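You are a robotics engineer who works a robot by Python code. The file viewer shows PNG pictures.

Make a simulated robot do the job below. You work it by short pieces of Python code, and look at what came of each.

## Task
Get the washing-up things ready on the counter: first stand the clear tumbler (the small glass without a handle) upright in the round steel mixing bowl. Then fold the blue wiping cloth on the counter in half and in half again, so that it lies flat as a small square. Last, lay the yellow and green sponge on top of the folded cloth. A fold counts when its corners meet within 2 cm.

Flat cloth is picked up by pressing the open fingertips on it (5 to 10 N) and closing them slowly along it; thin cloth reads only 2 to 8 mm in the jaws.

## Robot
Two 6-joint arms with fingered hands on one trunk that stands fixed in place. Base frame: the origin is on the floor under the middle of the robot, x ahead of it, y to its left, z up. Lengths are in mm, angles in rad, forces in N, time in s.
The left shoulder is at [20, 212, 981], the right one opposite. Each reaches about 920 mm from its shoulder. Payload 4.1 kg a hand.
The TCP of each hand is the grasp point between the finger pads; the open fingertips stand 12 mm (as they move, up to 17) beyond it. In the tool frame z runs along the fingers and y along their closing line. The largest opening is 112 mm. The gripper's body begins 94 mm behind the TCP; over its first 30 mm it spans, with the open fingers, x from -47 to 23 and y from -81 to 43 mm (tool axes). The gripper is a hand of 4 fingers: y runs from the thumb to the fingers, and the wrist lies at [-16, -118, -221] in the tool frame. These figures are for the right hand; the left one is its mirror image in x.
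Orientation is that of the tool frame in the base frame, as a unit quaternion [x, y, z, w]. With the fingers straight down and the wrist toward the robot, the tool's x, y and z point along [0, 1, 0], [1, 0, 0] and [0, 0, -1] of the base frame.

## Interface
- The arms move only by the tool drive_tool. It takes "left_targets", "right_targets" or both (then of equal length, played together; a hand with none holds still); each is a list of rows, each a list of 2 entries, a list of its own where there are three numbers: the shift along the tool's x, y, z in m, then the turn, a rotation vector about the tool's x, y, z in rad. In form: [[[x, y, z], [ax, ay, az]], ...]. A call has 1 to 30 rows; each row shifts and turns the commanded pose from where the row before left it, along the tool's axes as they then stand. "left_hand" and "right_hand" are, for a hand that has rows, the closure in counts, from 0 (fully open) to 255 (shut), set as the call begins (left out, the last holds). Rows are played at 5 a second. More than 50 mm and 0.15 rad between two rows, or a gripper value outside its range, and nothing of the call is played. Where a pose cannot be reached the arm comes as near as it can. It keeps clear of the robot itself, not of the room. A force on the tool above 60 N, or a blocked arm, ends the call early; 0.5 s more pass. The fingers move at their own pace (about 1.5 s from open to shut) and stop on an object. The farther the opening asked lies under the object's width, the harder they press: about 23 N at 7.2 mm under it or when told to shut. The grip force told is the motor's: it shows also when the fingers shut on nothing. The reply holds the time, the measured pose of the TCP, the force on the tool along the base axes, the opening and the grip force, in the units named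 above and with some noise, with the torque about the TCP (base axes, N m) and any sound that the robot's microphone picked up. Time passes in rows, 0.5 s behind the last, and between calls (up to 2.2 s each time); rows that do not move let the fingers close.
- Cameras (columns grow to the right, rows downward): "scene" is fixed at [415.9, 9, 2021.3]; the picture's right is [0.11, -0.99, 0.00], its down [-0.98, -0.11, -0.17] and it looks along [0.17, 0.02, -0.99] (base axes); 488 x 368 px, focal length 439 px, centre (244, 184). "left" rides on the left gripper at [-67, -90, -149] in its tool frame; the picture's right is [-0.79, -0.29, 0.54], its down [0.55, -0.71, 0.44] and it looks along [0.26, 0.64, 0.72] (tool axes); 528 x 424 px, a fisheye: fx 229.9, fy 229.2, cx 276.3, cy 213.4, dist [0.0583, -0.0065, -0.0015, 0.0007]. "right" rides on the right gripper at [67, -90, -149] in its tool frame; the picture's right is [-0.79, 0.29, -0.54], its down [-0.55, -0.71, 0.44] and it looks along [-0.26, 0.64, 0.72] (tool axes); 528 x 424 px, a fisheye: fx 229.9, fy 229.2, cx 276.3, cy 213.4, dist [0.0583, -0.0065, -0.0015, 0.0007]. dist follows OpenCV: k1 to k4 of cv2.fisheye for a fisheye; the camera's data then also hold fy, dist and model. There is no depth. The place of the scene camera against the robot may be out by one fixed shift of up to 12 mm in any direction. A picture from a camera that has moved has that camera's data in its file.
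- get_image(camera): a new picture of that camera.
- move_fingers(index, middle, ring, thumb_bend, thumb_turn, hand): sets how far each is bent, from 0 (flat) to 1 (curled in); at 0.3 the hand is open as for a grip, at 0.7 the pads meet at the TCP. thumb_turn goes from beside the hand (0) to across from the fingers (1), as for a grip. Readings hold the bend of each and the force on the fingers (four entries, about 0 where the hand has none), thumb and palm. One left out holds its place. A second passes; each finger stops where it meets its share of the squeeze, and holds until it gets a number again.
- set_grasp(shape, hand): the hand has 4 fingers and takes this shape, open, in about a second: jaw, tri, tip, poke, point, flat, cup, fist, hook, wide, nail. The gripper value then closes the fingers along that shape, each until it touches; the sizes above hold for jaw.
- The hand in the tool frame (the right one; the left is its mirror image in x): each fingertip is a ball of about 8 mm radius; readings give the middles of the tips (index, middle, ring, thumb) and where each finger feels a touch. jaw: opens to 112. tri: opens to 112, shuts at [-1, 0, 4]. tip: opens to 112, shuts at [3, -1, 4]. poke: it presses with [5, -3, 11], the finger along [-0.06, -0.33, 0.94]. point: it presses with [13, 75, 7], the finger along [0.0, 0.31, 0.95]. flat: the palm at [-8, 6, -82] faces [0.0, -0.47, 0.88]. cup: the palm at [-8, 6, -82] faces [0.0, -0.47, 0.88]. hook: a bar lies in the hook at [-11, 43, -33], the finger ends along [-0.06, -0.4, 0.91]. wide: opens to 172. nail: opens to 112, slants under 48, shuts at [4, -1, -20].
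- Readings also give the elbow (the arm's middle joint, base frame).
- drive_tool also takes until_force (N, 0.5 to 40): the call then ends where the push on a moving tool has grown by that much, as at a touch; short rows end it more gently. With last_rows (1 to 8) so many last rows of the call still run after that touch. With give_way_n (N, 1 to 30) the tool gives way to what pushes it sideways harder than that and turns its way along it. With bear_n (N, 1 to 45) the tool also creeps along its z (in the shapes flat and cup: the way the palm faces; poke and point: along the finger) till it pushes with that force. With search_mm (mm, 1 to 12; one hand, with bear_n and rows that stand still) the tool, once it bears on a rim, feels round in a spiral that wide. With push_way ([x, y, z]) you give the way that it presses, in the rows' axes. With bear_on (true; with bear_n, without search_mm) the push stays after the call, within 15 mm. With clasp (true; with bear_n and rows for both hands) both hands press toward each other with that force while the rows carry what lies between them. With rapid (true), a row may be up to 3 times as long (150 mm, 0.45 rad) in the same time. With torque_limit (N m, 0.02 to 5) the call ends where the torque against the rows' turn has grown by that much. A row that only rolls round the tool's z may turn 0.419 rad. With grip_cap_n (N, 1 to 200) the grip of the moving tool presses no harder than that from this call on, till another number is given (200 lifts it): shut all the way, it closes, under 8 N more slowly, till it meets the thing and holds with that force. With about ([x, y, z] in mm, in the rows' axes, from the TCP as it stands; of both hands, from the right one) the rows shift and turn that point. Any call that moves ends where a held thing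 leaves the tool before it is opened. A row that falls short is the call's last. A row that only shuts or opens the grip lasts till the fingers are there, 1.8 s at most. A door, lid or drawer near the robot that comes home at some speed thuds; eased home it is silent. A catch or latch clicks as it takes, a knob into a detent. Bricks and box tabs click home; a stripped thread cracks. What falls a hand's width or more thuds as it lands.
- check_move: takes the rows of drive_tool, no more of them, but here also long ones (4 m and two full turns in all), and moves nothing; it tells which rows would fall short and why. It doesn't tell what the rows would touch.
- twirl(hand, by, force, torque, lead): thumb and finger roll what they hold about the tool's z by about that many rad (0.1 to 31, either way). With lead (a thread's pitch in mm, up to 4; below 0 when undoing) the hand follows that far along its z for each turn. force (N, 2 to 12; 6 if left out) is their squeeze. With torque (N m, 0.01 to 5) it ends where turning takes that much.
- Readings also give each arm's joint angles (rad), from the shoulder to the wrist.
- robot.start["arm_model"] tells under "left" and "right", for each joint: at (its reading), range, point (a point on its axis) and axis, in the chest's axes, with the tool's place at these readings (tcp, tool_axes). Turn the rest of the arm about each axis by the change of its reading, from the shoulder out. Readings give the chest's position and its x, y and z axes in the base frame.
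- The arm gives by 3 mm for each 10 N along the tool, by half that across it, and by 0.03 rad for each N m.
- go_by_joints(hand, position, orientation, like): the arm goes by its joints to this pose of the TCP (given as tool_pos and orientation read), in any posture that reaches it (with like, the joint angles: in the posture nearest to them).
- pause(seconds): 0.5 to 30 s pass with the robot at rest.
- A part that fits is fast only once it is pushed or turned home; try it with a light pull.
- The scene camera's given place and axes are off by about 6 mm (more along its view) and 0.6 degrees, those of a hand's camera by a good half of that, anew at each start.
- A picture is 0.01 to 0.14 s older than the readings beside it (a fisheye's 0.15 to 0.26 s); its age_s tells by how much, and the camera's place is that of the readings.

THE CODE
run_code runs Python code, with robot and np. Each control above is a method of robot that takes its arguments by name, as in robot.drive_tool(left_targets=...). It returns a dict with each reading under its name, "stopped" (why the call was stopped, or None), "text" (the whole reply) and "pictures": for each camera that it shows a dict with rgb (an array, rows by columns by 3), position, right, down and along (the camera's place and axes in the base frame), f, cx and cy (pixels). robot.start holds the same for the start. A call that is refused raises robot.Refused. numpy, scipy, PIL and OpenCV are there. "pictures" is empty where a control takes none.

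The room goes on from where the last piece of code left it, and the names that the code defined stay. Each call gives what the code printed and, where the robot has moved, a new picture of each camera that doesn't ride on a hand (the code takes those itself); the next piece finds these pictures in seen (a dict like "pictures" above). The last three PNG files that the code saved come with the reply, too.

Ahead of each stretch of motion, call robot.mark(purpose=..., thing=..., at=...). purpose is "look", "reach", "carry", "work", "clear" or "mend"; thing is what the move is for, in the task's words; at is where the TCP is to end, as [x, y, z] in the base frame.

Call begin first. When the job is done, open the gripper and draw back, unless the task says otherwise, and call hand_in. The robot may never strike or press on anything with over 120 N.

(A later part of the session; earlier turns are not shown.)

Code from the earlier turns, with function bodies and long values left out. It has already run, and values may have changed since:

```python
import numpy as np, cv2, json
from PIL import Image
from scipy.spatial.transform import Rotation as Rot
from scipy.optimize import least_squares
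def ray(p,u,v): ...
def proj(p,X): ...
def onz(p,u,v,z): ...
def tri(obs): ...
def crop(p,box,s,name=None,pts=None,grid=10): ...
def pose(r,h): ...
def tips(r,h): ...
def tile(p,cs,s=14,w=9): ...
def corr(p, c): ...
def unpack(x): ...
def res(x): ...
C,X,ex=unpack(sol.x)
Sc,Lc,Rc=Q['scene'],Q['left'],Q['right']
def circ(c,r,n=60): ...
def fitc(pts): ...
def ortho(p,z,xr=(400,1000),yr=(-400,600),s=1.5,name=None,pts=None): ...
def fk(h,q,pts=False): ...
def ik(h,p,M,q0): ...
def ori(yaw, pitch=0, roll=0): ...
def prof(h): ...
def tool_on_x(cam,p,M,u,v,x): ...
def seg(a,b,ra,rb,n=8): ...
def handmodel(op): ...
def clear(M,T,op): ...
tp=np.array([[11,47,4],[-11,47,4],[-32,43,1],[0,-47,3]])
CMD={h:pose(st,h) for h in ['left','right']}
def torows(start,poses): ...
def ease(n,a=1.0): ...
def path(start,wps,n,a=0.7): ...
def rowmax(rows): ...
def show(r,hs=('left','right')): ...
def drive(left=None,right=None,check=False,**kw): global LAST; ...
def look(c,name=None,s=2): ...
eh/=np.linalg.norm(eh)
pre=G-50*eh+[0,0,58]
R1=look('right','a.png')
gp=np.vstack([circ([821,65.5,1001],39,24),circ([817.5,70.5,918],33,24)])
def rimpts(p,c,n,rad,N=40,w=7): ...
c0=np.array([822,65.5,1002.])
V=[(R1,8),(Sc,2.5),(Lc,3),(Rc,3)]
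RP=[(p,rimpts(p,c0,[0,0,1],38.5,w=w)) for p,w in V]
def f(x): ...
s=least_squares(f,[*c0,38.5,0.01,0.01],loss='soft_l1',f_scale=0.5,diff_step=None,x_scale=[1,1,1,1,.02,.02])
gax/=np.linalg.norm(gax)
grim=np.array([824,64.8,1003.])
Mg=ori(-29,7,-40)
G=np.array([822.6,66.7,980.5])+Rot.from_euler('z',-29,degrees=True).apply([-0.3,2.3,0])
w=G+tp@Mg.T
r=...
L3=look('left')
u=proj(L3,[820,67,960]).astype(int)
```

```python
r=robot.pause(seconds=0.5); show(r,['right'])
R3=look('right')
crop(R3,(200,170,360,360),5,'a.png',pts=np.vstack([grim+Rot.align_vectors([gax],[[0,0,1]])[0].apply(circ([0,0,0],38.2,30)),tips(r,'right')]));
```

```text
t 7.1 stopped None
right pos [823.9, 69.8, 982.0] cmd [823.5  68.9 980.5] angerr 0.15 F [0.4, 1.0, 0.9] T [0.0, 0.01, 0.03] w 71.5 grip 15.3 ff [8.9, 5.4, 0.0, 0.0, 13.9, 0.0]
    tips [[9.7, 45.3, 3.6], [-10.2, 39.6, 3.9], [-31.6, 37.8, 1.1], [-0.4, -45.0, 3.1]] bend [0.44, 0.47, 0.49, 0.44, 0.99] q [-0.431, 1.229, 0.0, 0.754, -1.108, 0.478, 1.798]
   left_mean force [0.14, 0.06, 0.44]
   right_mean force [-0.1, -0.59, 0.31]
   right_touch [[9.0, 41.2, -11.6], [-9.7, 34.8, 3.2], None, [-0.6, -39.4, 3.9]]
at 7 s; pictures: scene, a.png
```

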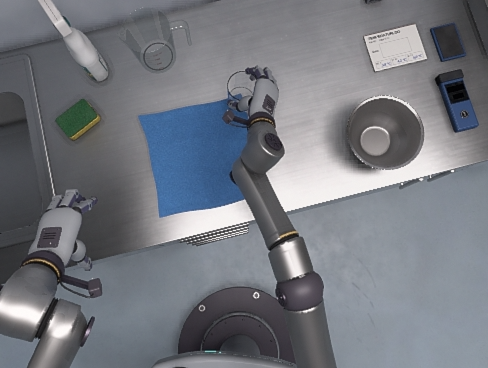

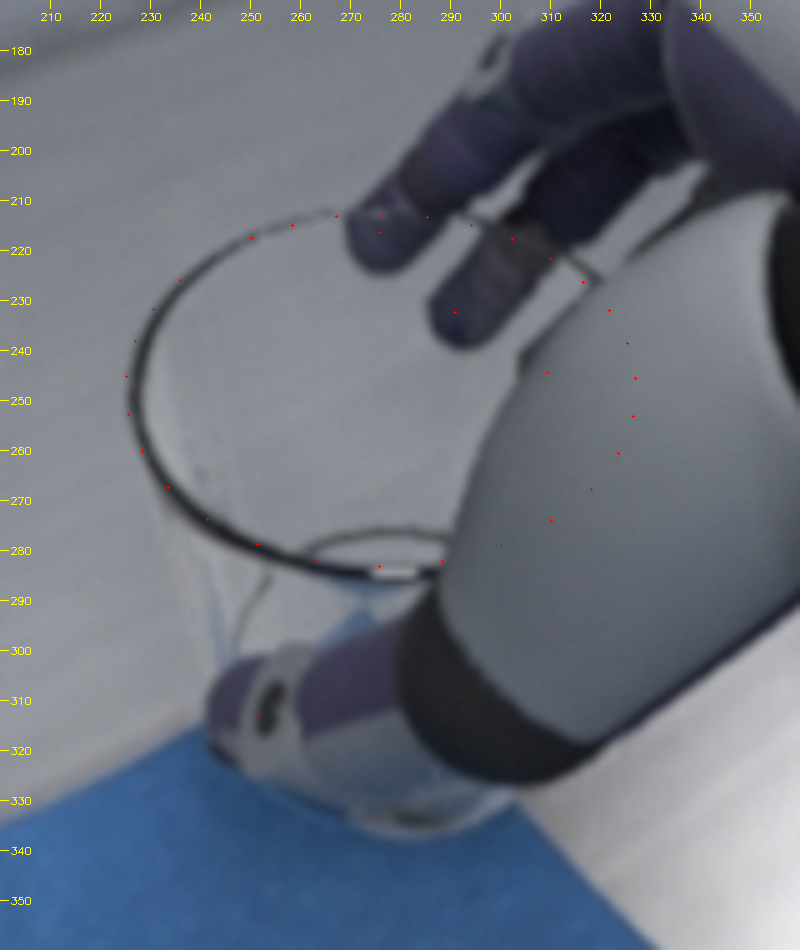

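```python
p,M=pose(r,'right')
gb_t=M.T@(grim+[0.5,-0.5,0]-88*gax-p); ga_t=M.T@gax
print(gb_t,ga_t)
def glass_pose(bottom,dyaw):
    Rf=Rot.align_vectors([[0,0,1]],[Mg@ga_t])[0].as_matrix()
    M2=Rot.from_euler('z',dyaw,degrees=True).as_matrix()@Rf@Mg
    return np.array(bottom,float)-M2@gb_t,M2
over=glass_pose([740,-294,1012],-22)
w1=(CMD['right'][0]+[-2,-2,28],Mg)
w2=glass_pose([792,0,1005],-5); w3=glass_pose([760,-150,1030],-14)
pp=path(CMD['right'],[w1,w2,w3,over],18,a=0.8)
rc=drive(right=pp+[glass_pose([740,-294,912],-22)],check=True)
if 'every row is in reach' in rc['text']:
    robot.mark(purpose='carry',thing='clear tumbler',at=glass_pose([740,-294,915],-22)[0].round().tolist())
    r=drive(right=pp)
    R4=look('right','a.png'); S4=look('scene'); L4=look('left','c.png')
    p,M=pose(r,'right'); Ma=Rot.align_vectors([M@ga_t],[[0,0,1]])[0]
    gp=np.vstack([p+M@gb_t+Ma.apply(circ([0,0,88],38.2,24)),p+M@gb_t+Ma.apply(circ([0,0,4],32,24)),circ([740,-294,1000],93,60),circ([740,-294,915],39.5,24)])
    a=crop(R4,(180,180,380,400),4,pts=gp); b=crop(S4,(335,70,445,180),8,pts=gp)
    Image.fromarray(np.hstack([a,b])).save('b.png')
```

```text
[-42.92 -12.4   49.6 ] [ 0.6   0.21 -0.77]
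right rows 19 max [100.     0.04]
every row is in reach
right fingertips at the last pose, as now bent (base frame): [[777.0, -317.0, 991.0], [763.0, -326.0, 977.0], [748.0, -338.0, 968.0], [715.0, -254.0, 967.0]]
right rows 18 max [35.96  0.04]
t 11.0 stopped None
right pos [740.9, -289.1, 1079.0] cmd [ 742.  -290.6 1078.6] angerr 0.38 F [-0.7, -1.2, -1.1] T [0.03, -0.01, 0.02] w 68.5 grip 15.4 ff [3.3, 7.7, 1.3, 0.1, 12.3, 0.0]
    tips [[9.8, 40.0, 4.9], [-10.9, 42.3, 4.1], [-31.3, 37.4, 1.3], [0.0, -43.7, 3.9]] bend [0.47, 0.46, 0.49, 0.45, 0.99] q [-0.026, 0.534, 0.0, 1.58, -1.801, 0.447, 2.419]
   right_touch [[9.2, 36.5, -5.7], [-10.0, 36.8, 4.0], [-29.1, 32.0, 1.4], [0.6, -37.8, 2.8]]
   right joints allow a turn about the tool's z of [0.873, -0.175]
at 11 s; pictures: scene, a.png, c.png, b.png
```

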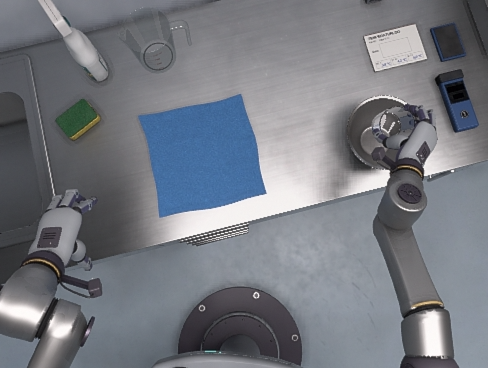

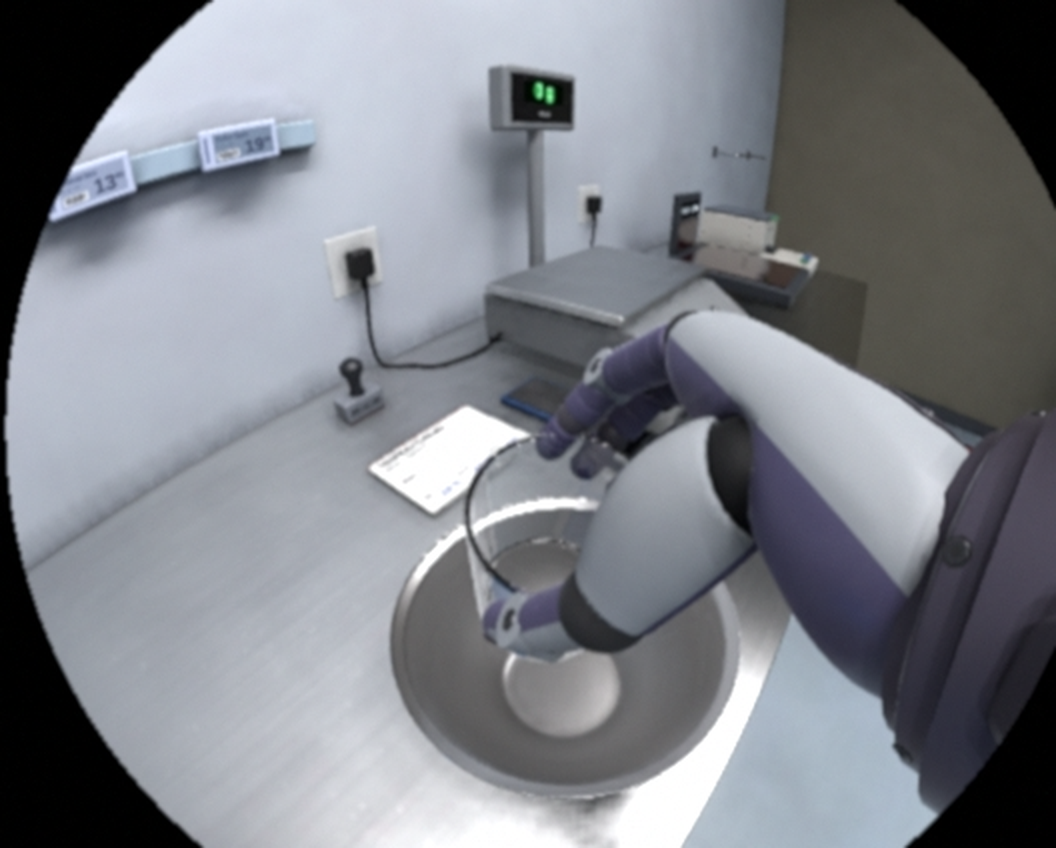

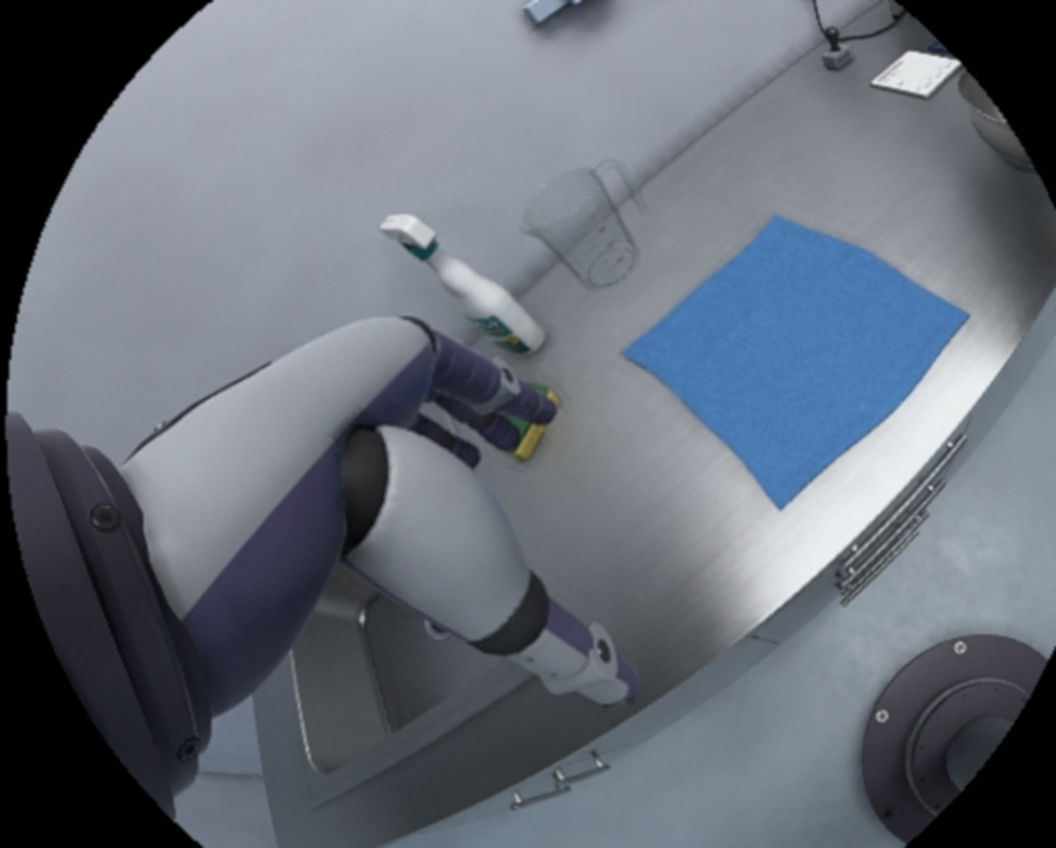

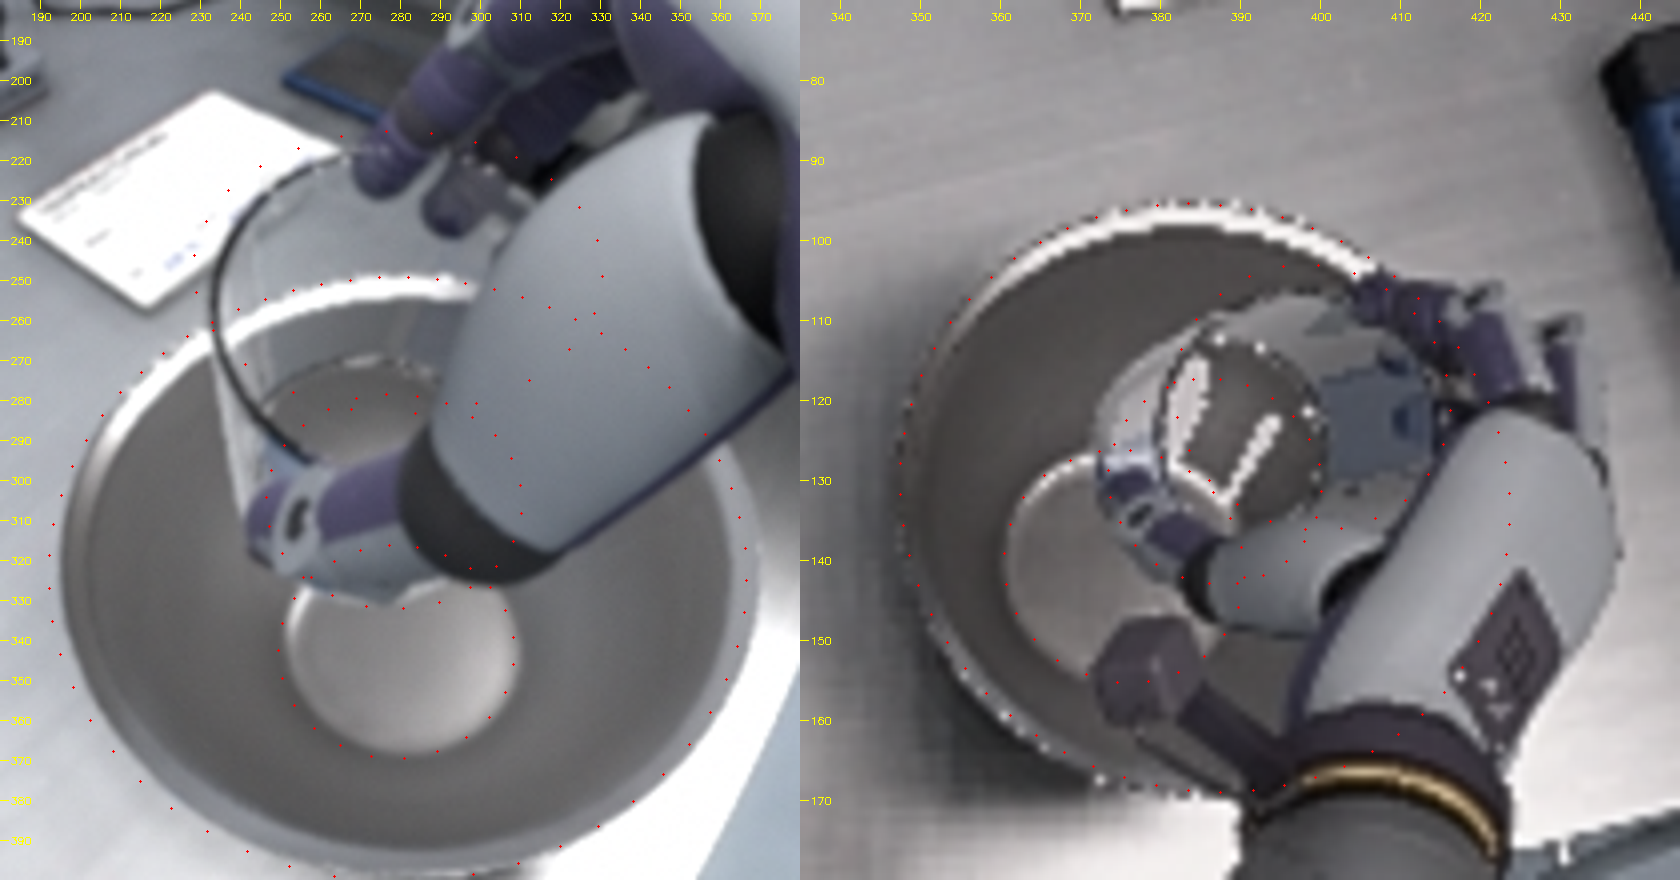

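```python
R4=look('right');S4=look('scene')
rimR=np.array([(265,218.5),(255,222.5),(246,229),(238.5,239),(234.3,250),(233.6,259),(235.5,270),(240.5,280),(248,289),(256,295),(295,220.5),(308,226.5),(313,230)])
botR=np.array([(246.5,284),(255,275.5),(265,271),(275,270),(285,272)])
rimS=np.array([(379.7,126),(381.3,118),(398,106.7),(415,120),(381.5,132)])
botS=np.array([(400.8,125),(398.5,118),(392.5,113.4),(399,132)])
def cdist(p,q,c,n,rad):
    M=Rot.align_vectors([n],[[0,0,1]])[0]; u=proj(p,c+M.apply(circ([0,0,0],rad,1440)))
    return np.linalg.norm(q[:,None]-u[None],axis=2).min(1)
def f(x):
    n=np.array([x[3],x[4],1]);n/=np.linalg.norm(n)
    return np.concatenate([cdist(R4,rimR,x[:3],n,38.2),cdist(R4,botR,x[:3]-84*n,n,31.5),cdist(S4,rimS,x[:3],n,38.2),cdist(S4,botS,x[:3]-84*n,n,31.5)])
s=least_squares(f,[735,-295,1100,-0.2,0,],loss='soft_l1',f_scale=0.7,x_scale=[1,1,1,.02,.02]);print(s.x,s.fun)
n=np.array([s.x[3],s.x[4],1]);n/=np.linalg.norm(n);cr=s.x[:3];print('tilt',np.degrees(np.arccos(n[2])),n)
Ma=Rot.align_vectors([n],[[0,0,1]])[0]
gp=np.vstack([cr+Ma.apply(circ([0,0,0],38.2,36)),cr+Ma.apply(circ([0,0,-84],31.5,24))])
a=crop(R4,(220,200,340,340),6,pts=gp); b=crop(S4,(360,90,430,160),12,pts=gp)
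Image.fromarray(np.hstack([a,b])).save('b.png')
p,M=pose(r,'right')
for t in r['right_touch']:
    w=p+M@np.array(t)-cr; print('touch h',w@n,'r',np.linalg.norm(w-(w@n)*n))
print('bowl bottom',fitc(np.array([onz(R4,*q,915) for q in [(251.5,341),(310,343),(281,368.3),(260,360.5),(302,360)]])))
print('bowl rim',fitc(np.array([onz(R4,*q,1000) for q in [(195,322),(369.8,322),(281,398.5),(278,248.5),(230,261)]])))
```

```text
[ 733.34 -292.99 1090.02   -0.25    0.03] [1.11 0.88 0.49 0.16 0.23 0.27 0.1  0.14 0.03 0.09 0.37 0.77 0.92 0.19
 0.38 0.24 0.17 0.78 0.58 0.15 0.62 0.34 0.69 0.11 0.17 0.38 0.37]
tilt 14.266013190570884 [-0.24  0.03  0.97]
touch h -2.187070773770423 r 37.91017908804141
touch h -19.788101921866424 r 36.785805785461214
touch h -26.62288005323017 r 37.19358385580239
touch h -15.511090471575251 r 38.804601471616394
bowl bottom [ 739.82 -296.7    39.23]
bowl rim [ 740.08 -297.64   93.65]
at 11 s; pictures: b.png
```

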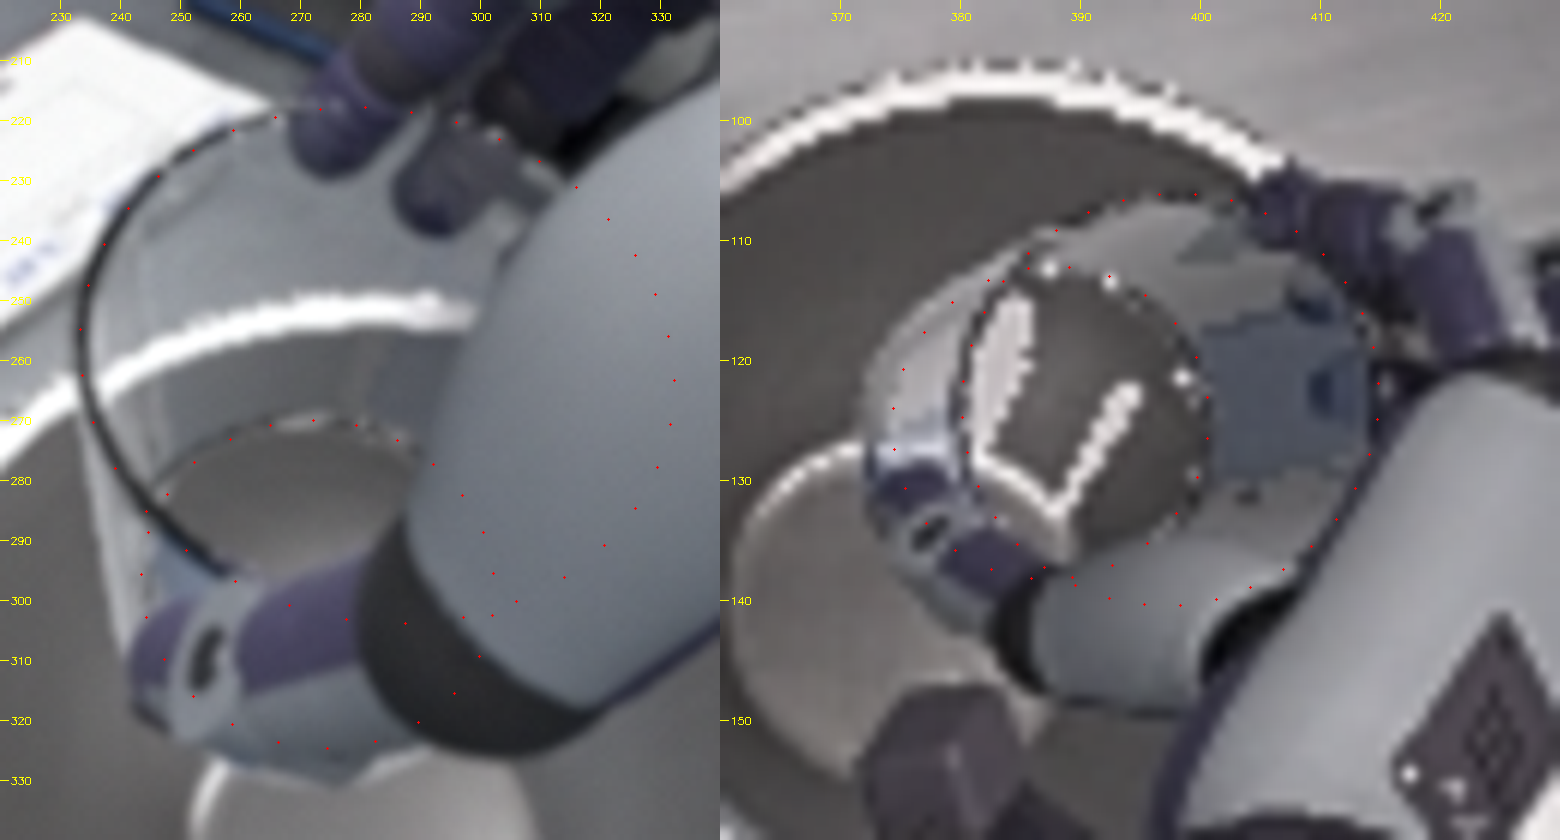

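```python
ga_t=M.T@n; gb_t=M.T@(cr-89*n-p)
Mp=Rot.align_vectors([[0,0,1]],[n])[0].as_matrix()@M
Mp=Rot.from_euler('z',6,degrees=True).as_matrix()@Mp
def gp_(b): return np.array(b,float)-Mp@gb_t,Mp
fin=gp_([740,-296,914]); print(fin[0],Mp, ik('right',fin[0],Mp,r['right_joint angles']))
print('clear',clear(Mp,fin[0]-[740,-296,912],-4),clear(Mp,fin[0]-[740,-296,912],8))
pp=path(CMD['right'],[gp_([740,-296,975]),gp_([740,-296,929])],8,a=0.8)
rc=drive(right=pp+[fin],check=True)
if 'every row is in reach' in rc['text']:
    r=drive(right=pp)
    R5=look('right','a.png'); S5=look('scene')
    p,M=pose(r,'right'); Ma=Rot.align_vectors([M@ga_t],[[0,0,1]])[0]
    gp=np.vstack([p+M@gb_t+Ma.apply(circ([0,0,89],38.2,24)),p+M@gb_t+Ma.apply(circ([0,0,5],31.5,24)),circ([740,-296,1000],93,60),circ([740,-296,915],39.5,24)])
    a=crop(R5,(160,180,380,400),4,pts=gp); b=crop(S5,(335,70,445,180),8,pts=gp)
    Image.fromarray(np.hstack([a,b])).save('b.png')
```

```text
[ 744.18 -291.31  990.58] [[ 0.6   0.72  0.34]
 [ 0.65 -0.69  0.33]
 [ 0.47  0.02 -0.88]] (array([-0.03,  0.68,  0.  ,  1.4 , -1.15,  0.45,  1.72]), np.float64(3.2723070579649597e-13))
clear (np.float64(14.26510115058015), array([-34.5,  53.6, -32. ])) (np.float64(8.470254565055868), array([-34.5,  60.8, -32. ]))
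right rows 9 max [16.21  0.08]
every row is in reach
right fingertips at the last pose, as now bent (base frame): [[780.0, -310.0, 992.0], [769.0, -325.0, 982.0], [751.0, -336.0, 976.0], [713.0, -259.0, 986.0]]
right rows 8 max [16.21  0.08]
t 13.1 stopped None
right pos [745.1, -289.7, 1005.9] cmd [ 744.2 -291.3 1005.6] angerr 0.43 F [0.0, -0.5, -3.3] T [0.05, -0.02, -0.04] w 68.1 grip 15.2 ff [2.9, 8.2, 1.7, 0.0, 12.6, 0.0]
    tips [[9.8, 40.0, 4.9], [-10.9, 42.3, 4.1], [-32.2, 37.2, -0.5], [0.0, -43.5, 2.8]] bend [0.47, 0.46, 0.49, 0.45, 1.0] q [-0.047, 0.672, 0.0, 1.363, -1.075, 0.489, 1.649]
   right_touch [[8.9, 36.3, -6.4], [-9.0, 37.2, 3.8], [-29.1, 31.9, 1.5], [-0.5, -38.3, 2.7]]
   right joints allow a turn about the tool's z of [0.698, -0.349]
at 13 s; pictures: scene, a.png, b.png
```

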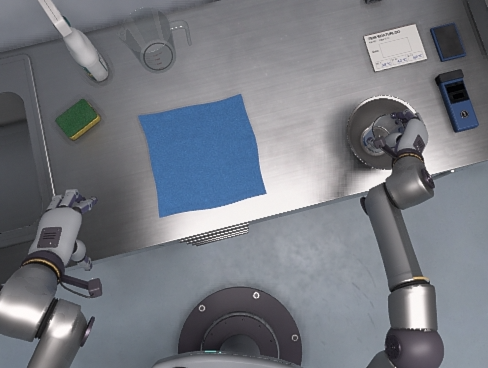

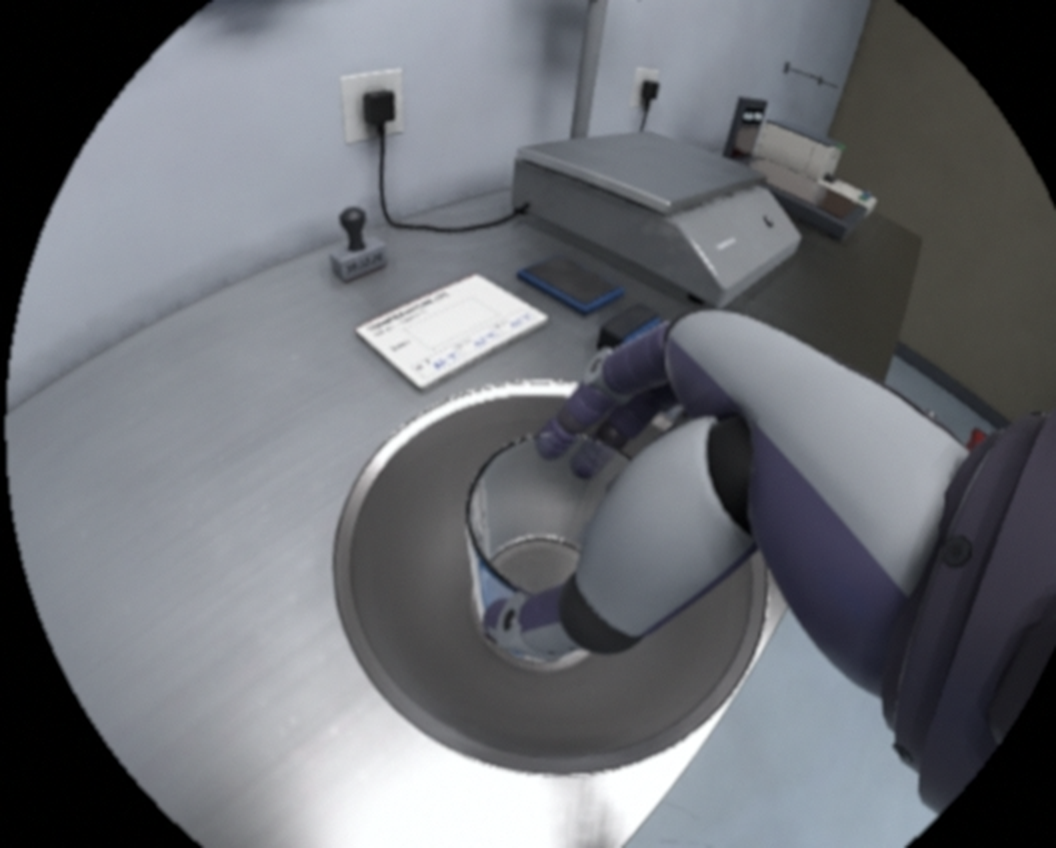

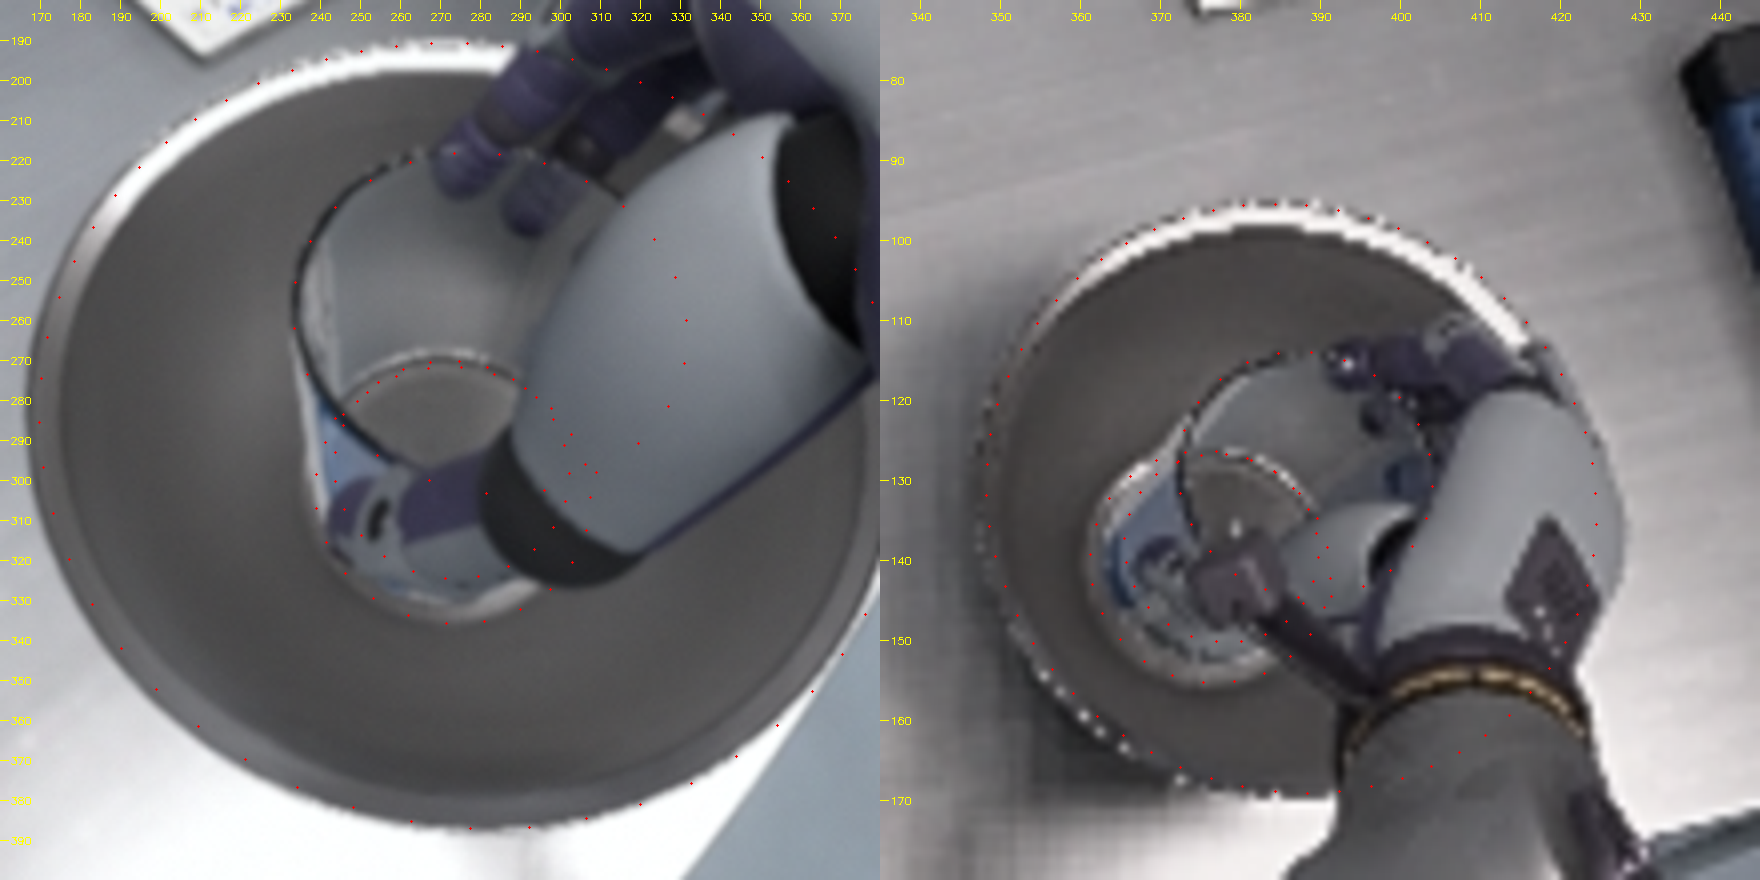

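```python
p0=CMD['right'][0]
pp=[(p0+np.array([-2,-1,0])*min(1,(i+1)/3)+[0,0,-3*(i+1)],Mp) for i in range(8)]
r=drive(right=pp,until_force=3)
CMD['right']=pose(r,'right')
print(r['text'][:300])
p,M=pose(r,'right');print('bottom',p+M@gb_t)
R5=look('right','a.png')
```

```text
right rows 8 max [3.09 0.  ]
t 14.9 stopped stopped in row 7 (right hand): the force on the tool changed by as much as was asked; the commanded pose now lies on the row's line, as far along as the tool got
right pos [742.4, -291.0, 992.9] cmd [ 742.2 -292.3  981.6] angerr 0.43 F [-0.1, -0.1, -2.3] T [-0.02, -0.02, 0.03] w 67.8 grip 14.9 ff [3.0, 8.5, 1.4, 0.0, 12.6, 0.1]
    tips [[9.8, 40.0, 4.9], [-10.9, 42.3, 4.1], [-32.3, 36.8, 0.6], [0.0, -43.5, 2.8]] bend [0.47, 0.46, 0.49, 0.45, 0.99] q [-0.03, 0.672, 0.0, 1.412, -1.154, 0.454, 1.73]
   right_touch [[9.1, 37.6, -6.2], [-10.0, 37.1, 4.4], [-27.9, 31.5, 1.0], [-0.2, -38.7, 2.5]]
   right joints allow a turn about the tool's z of [0.698, -1.571]
   stopped in row 7 (right hand) the force on the tool changed by as much as was asked; the commanded pose now lies on the row's line, as far along as the tool got
t: 14.9
left_tool_pos: [418.4, 328.0, 1181.5]
left_orientation: [0.646, 0.763, 0.0, 0.0]
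left_wrist_force: [-0.1, -0.4, -0.1]
left_ft_torque: [0.02, -0.02, 0.0]
left_gripper_width: 111.6
left_finger_force: 0.2
left_shape: jaw
left_bend: [0.3, 0.3, 0.3, 0.3, 0.97]
left_finger forces: [0.0, 0.0, 0.1, 
bottom [ 738.15 -295.29  916.3 ]
at 15 s; pictures: scene, a.png
```

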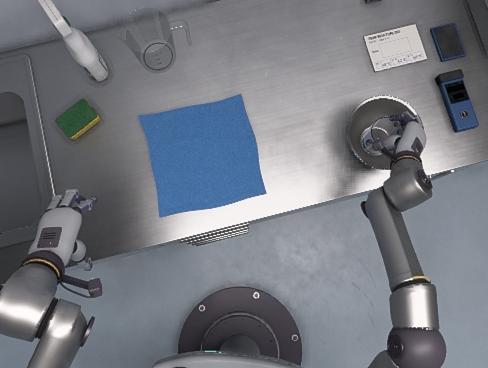

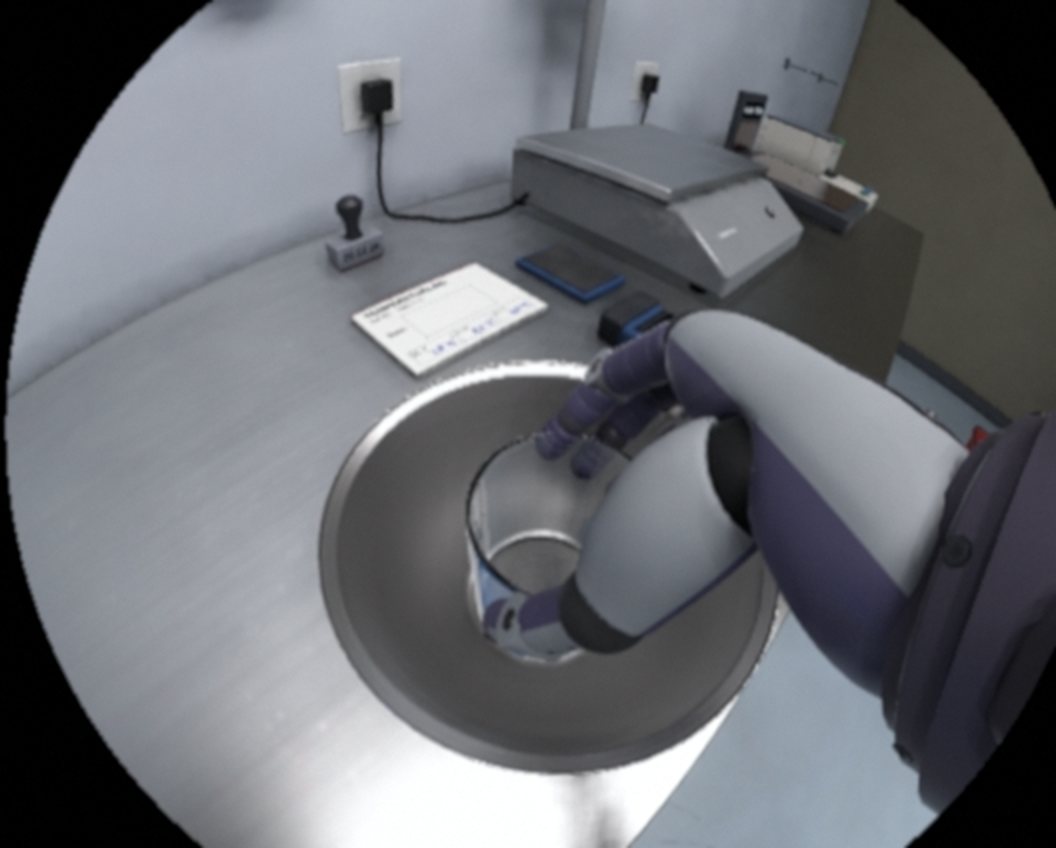

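```python
p0,M0=CMD['right']
robot.mark(purpose='clear',thing='clear tumbler',at=(p0+[-15,-15,60]).round().tolist())
r=drive(right=[(p0+[0,0,-1.2],M0)]*3,right_hand=40)
R5=look('right','a.png')
if r['right_gripper_width']>88 and max(r['right_finger forces'])<0.5:
    r=drive(right=path(CMD['right'],[(p0+[-5,-5,30],M0),(p0+[-22,-8,65],M0)],4,a=0.5))
R6=look('right','b.png');S6=look('scene');crop(S6,(335,70,445,180),8,'c.png');
```

```text
right rows 3 max [1.2 0. ]
t 16.0 stopped None
right pos [743.0, -292.0, 991.8] cmd [ 742.4 -291.   991.7] angerr 0.11 F [-0.8, 0.1, 0.2] T [-0.02, 0.0, -0.04] w 95.2 grip 0.0 ff [0.0, 0.0, 0.0, 0.0, 0.0, 0.1]
    tips [[11.1, 54.1, 4.9], [-11.3, 54.3, 5.1], [-33.2, 54.1, 1.1], [-0.3, -55.5, 3.5]] bend [0.37, 0.37, 0.37, 0.36, 0.98] q [-0.028, 0.672, 0.0, 1.414, -1.159, 0.452, 1.735]
   left_mean force [0.18, -0.17, 0.01]
   right_mean force [-0.09, 0.38, -0.12]
   right joints allow a turn about the tool's z of [0.698, -1.571]
right rows 4 max [21.3  0. ]
t 17.3 stopped None
right pos [720.0, -299.6, 1058.3] cmd [ 720.4 -299.  1057.9] angerr 0.11 F [0.3, 0.3, 0.0] T [0.0, -0.01, -0.01] w 95.6 grip 0.1 ff [0.0, 0.0, 0.0, 0.0, 0.0, 0.0]
    tips [[10.9, 55.2, 5.2], [-11.6, 54.9, 5.1], [-33.1, 55.1, 1.5], [-0.3, -55.5, 3.5]] bend [0.36, 0.37, 0.36, 0.36, 0.98] q [-0.082, 0.581, 0.0, 1.335, -0.92, 0.581, 1.487]
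   right joints allow a turn about the tool's z of [0.698, -0.349]
at 17 s; pictures: scene, a.png, b.png, c.png
```

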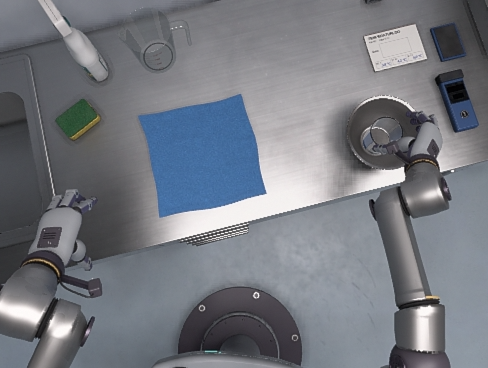

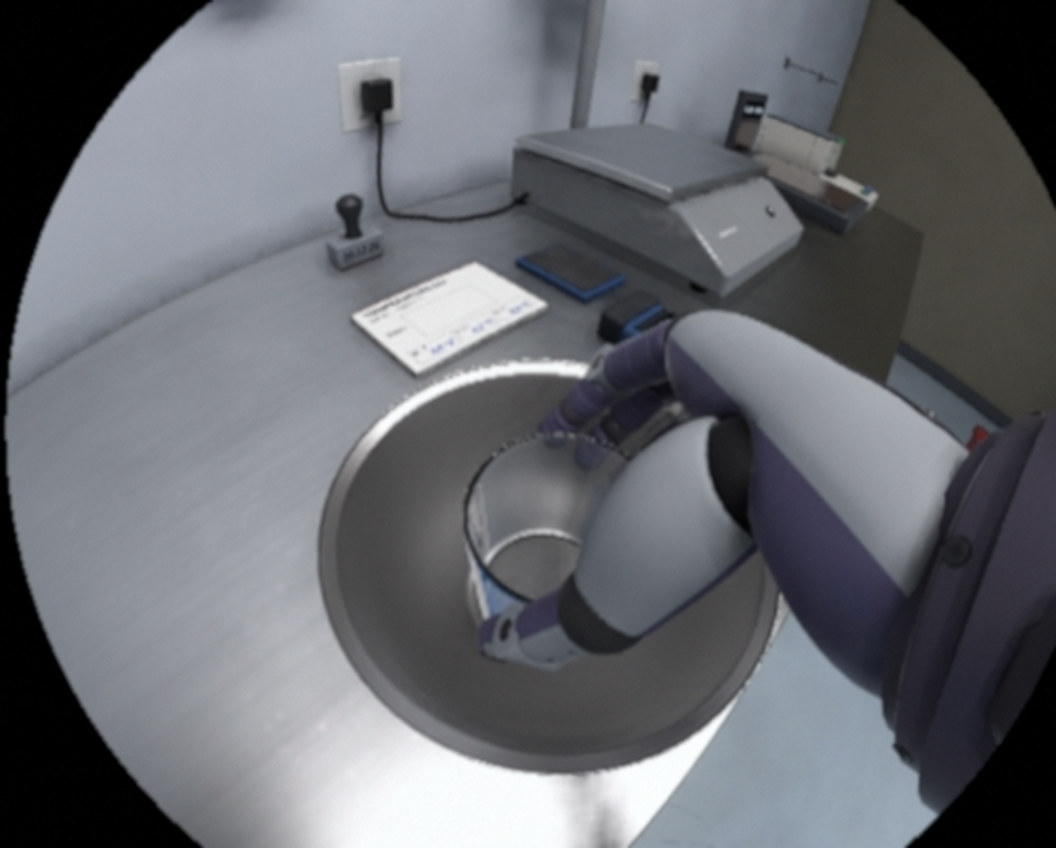

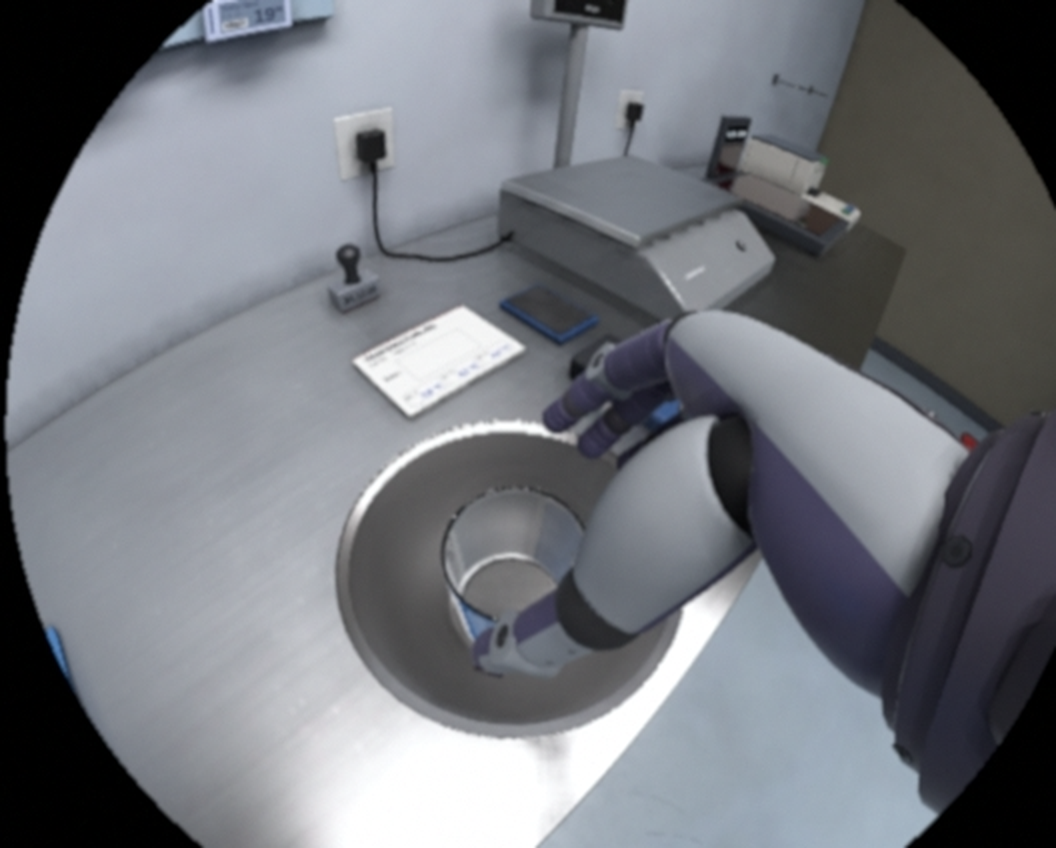

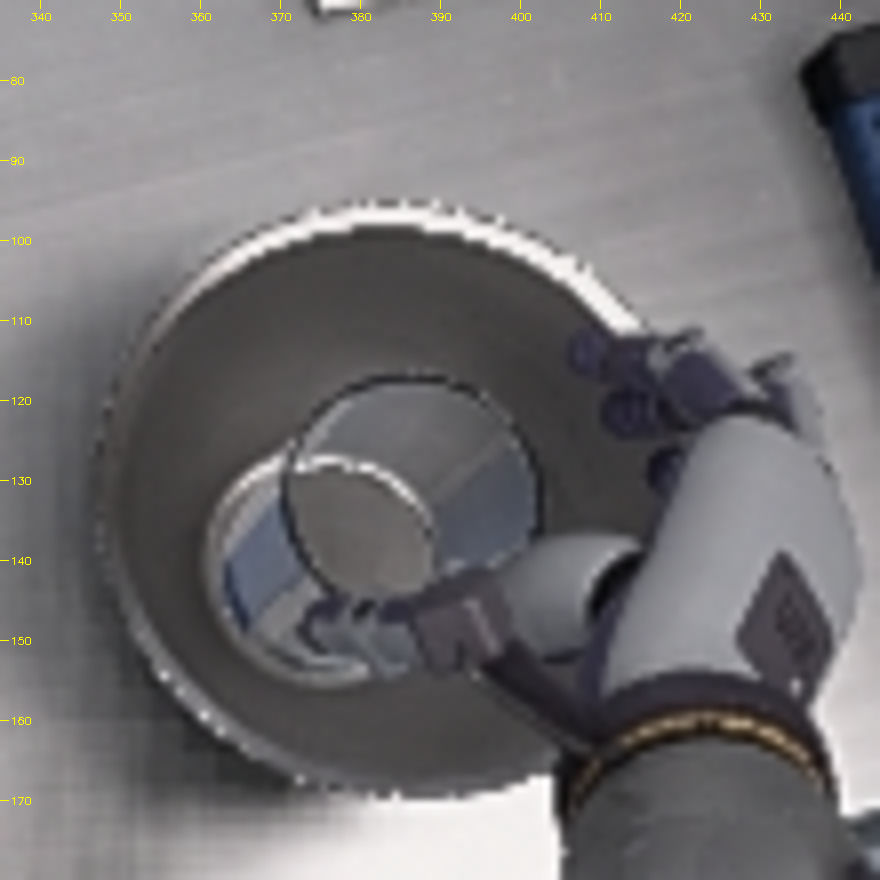

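```python
ang=19.4; U=np.array([np.cos(np.radians(ang)),np.sin(np.radians(ang)),0]); Vv=np.array([-U[1],U[0],0]); Z=np.array([0,0,1.])
def uv(p): p=np.asarray(p,float); return np.stack([p@U,p@Vv,p[...,2]],-1)
def W3(u,v,z): return u*U+v*Vv+z*Z
for k in ['NL','NR','FL','FR']: print(k,uv(X[k]))
hl=W3(uv(X['NL'])[0]+30,uv(X['NL'])[1]-20,955); hr=W3(uv(X['NR'])[0]+30,uv(X['NR'])[1]+20,955)
Mh=ori(ang,1.5,0)
def mix(A,B,t): return Rot.from_rotvec(Rot.from_matrix(B@A.T).as_rotvec()*t).as_matrix()@A
pl=path(CMD['left'],[(hl+[-8,8,60],mix(CMD['left'][1],Mh,0.85)),(hl,Mh)],14)
pr_=path(CMD['right'],[([660,-170,1055],mix(CMD['right'][1],Mh,0.4)),(hr+[10,-30,45],mix(CMD['right'][1],Mh,0.9)),(hr,Mh)],14)
rc=drive(left=pl,right=pr_,check=True)
if 'every row is in reach' in rc['text']:
    robot.mark(purpose='reach',thing='blue wiping cloth',at=(hr-[0,0,30]).round().tolist())
    r=drive(left=pl,right=pr_,left_hand=173,right_hand=173)
    R7=look('right','b.png');L7=look('left','a.png');S7=look('scene')
```

```text
NL [533.77  73.45 913.09]
NR [ 529.77 -210.88  912.89]
FL [815.85  74.13 913.25]
FR [ 813.17 -208.91  913.71]
left rows 14 max [26.33  0.02]
right rows 14 max [36.74  0.13]
every row is in reach
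left fingertips at the last pose, as now bent (base frame): [[578.0, 249.0, 953.0], [572.0, 271.0, 953.0], [564.0, 292.0, 957.0], [455.0, 218.0, 952.0]]
right fingertips at the last pose, as now bent (base frame): [[638.0, 34.0, 950.0], [645.0, 13.0, 950.0], [653.0, -8.0, 954.0], [537.0, -14.0, 948.0]]
left rows 14 max [26.33  0.02]
right rows 14 max [36.74  0.13]
t 20.5 stopped None
left pos [514.4, 238.6, 956.3] cmd [514.  237.7 955. ] angerr 0.22 F [0.8, 0.5, 0.2] T [-0.04, -0.01, 0.01] w 35.2 grip 0.0 ff [0.0, 0.1, 0.1, 0.1, 0.1, 0.0]
    tips [[-8.7, 26.0, 4.4], [10.3, 26.2, 3.8], [30.8, 26.6, -0.7], [-0.5, -27.4, 4.5]] bend [0.57, 0.57, 0.57, 0.58, 1.0] q [-0.169, 0.265, 0.0, 2.241, -1.581, 0.586, 1.77]
right pos [589.6, 4.7, 952.8] cmd [591.4   5.9 955. ] angerr 0.29 F [-0.2, 0.4, 0.5] T [-0.02, 0.04, -0.01] w 37.3 grip 0.0 ff [0.1, 0.1, 0.0, 0.0, 0.0, 0.0]
    tips [[8.0, 25.2, 3.6], [-10.5, 26.2, 3.4], [-31.3, 25.3, -0.3], [0.0, -26.8, 3.4]] bend [0.58, 0.57, 0.57, 0.57, 1.0] q [-0.492, 0.641, 0.0, 1.791, -1.141, 0.387, 1.047]
   left joints allow a turn about the tool's z of [0.524, -2.269]
   right joints allow a turn about the tool's z of [1.047, 0.0]
at 20 s; pictures: scene, b.png, a.png
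```

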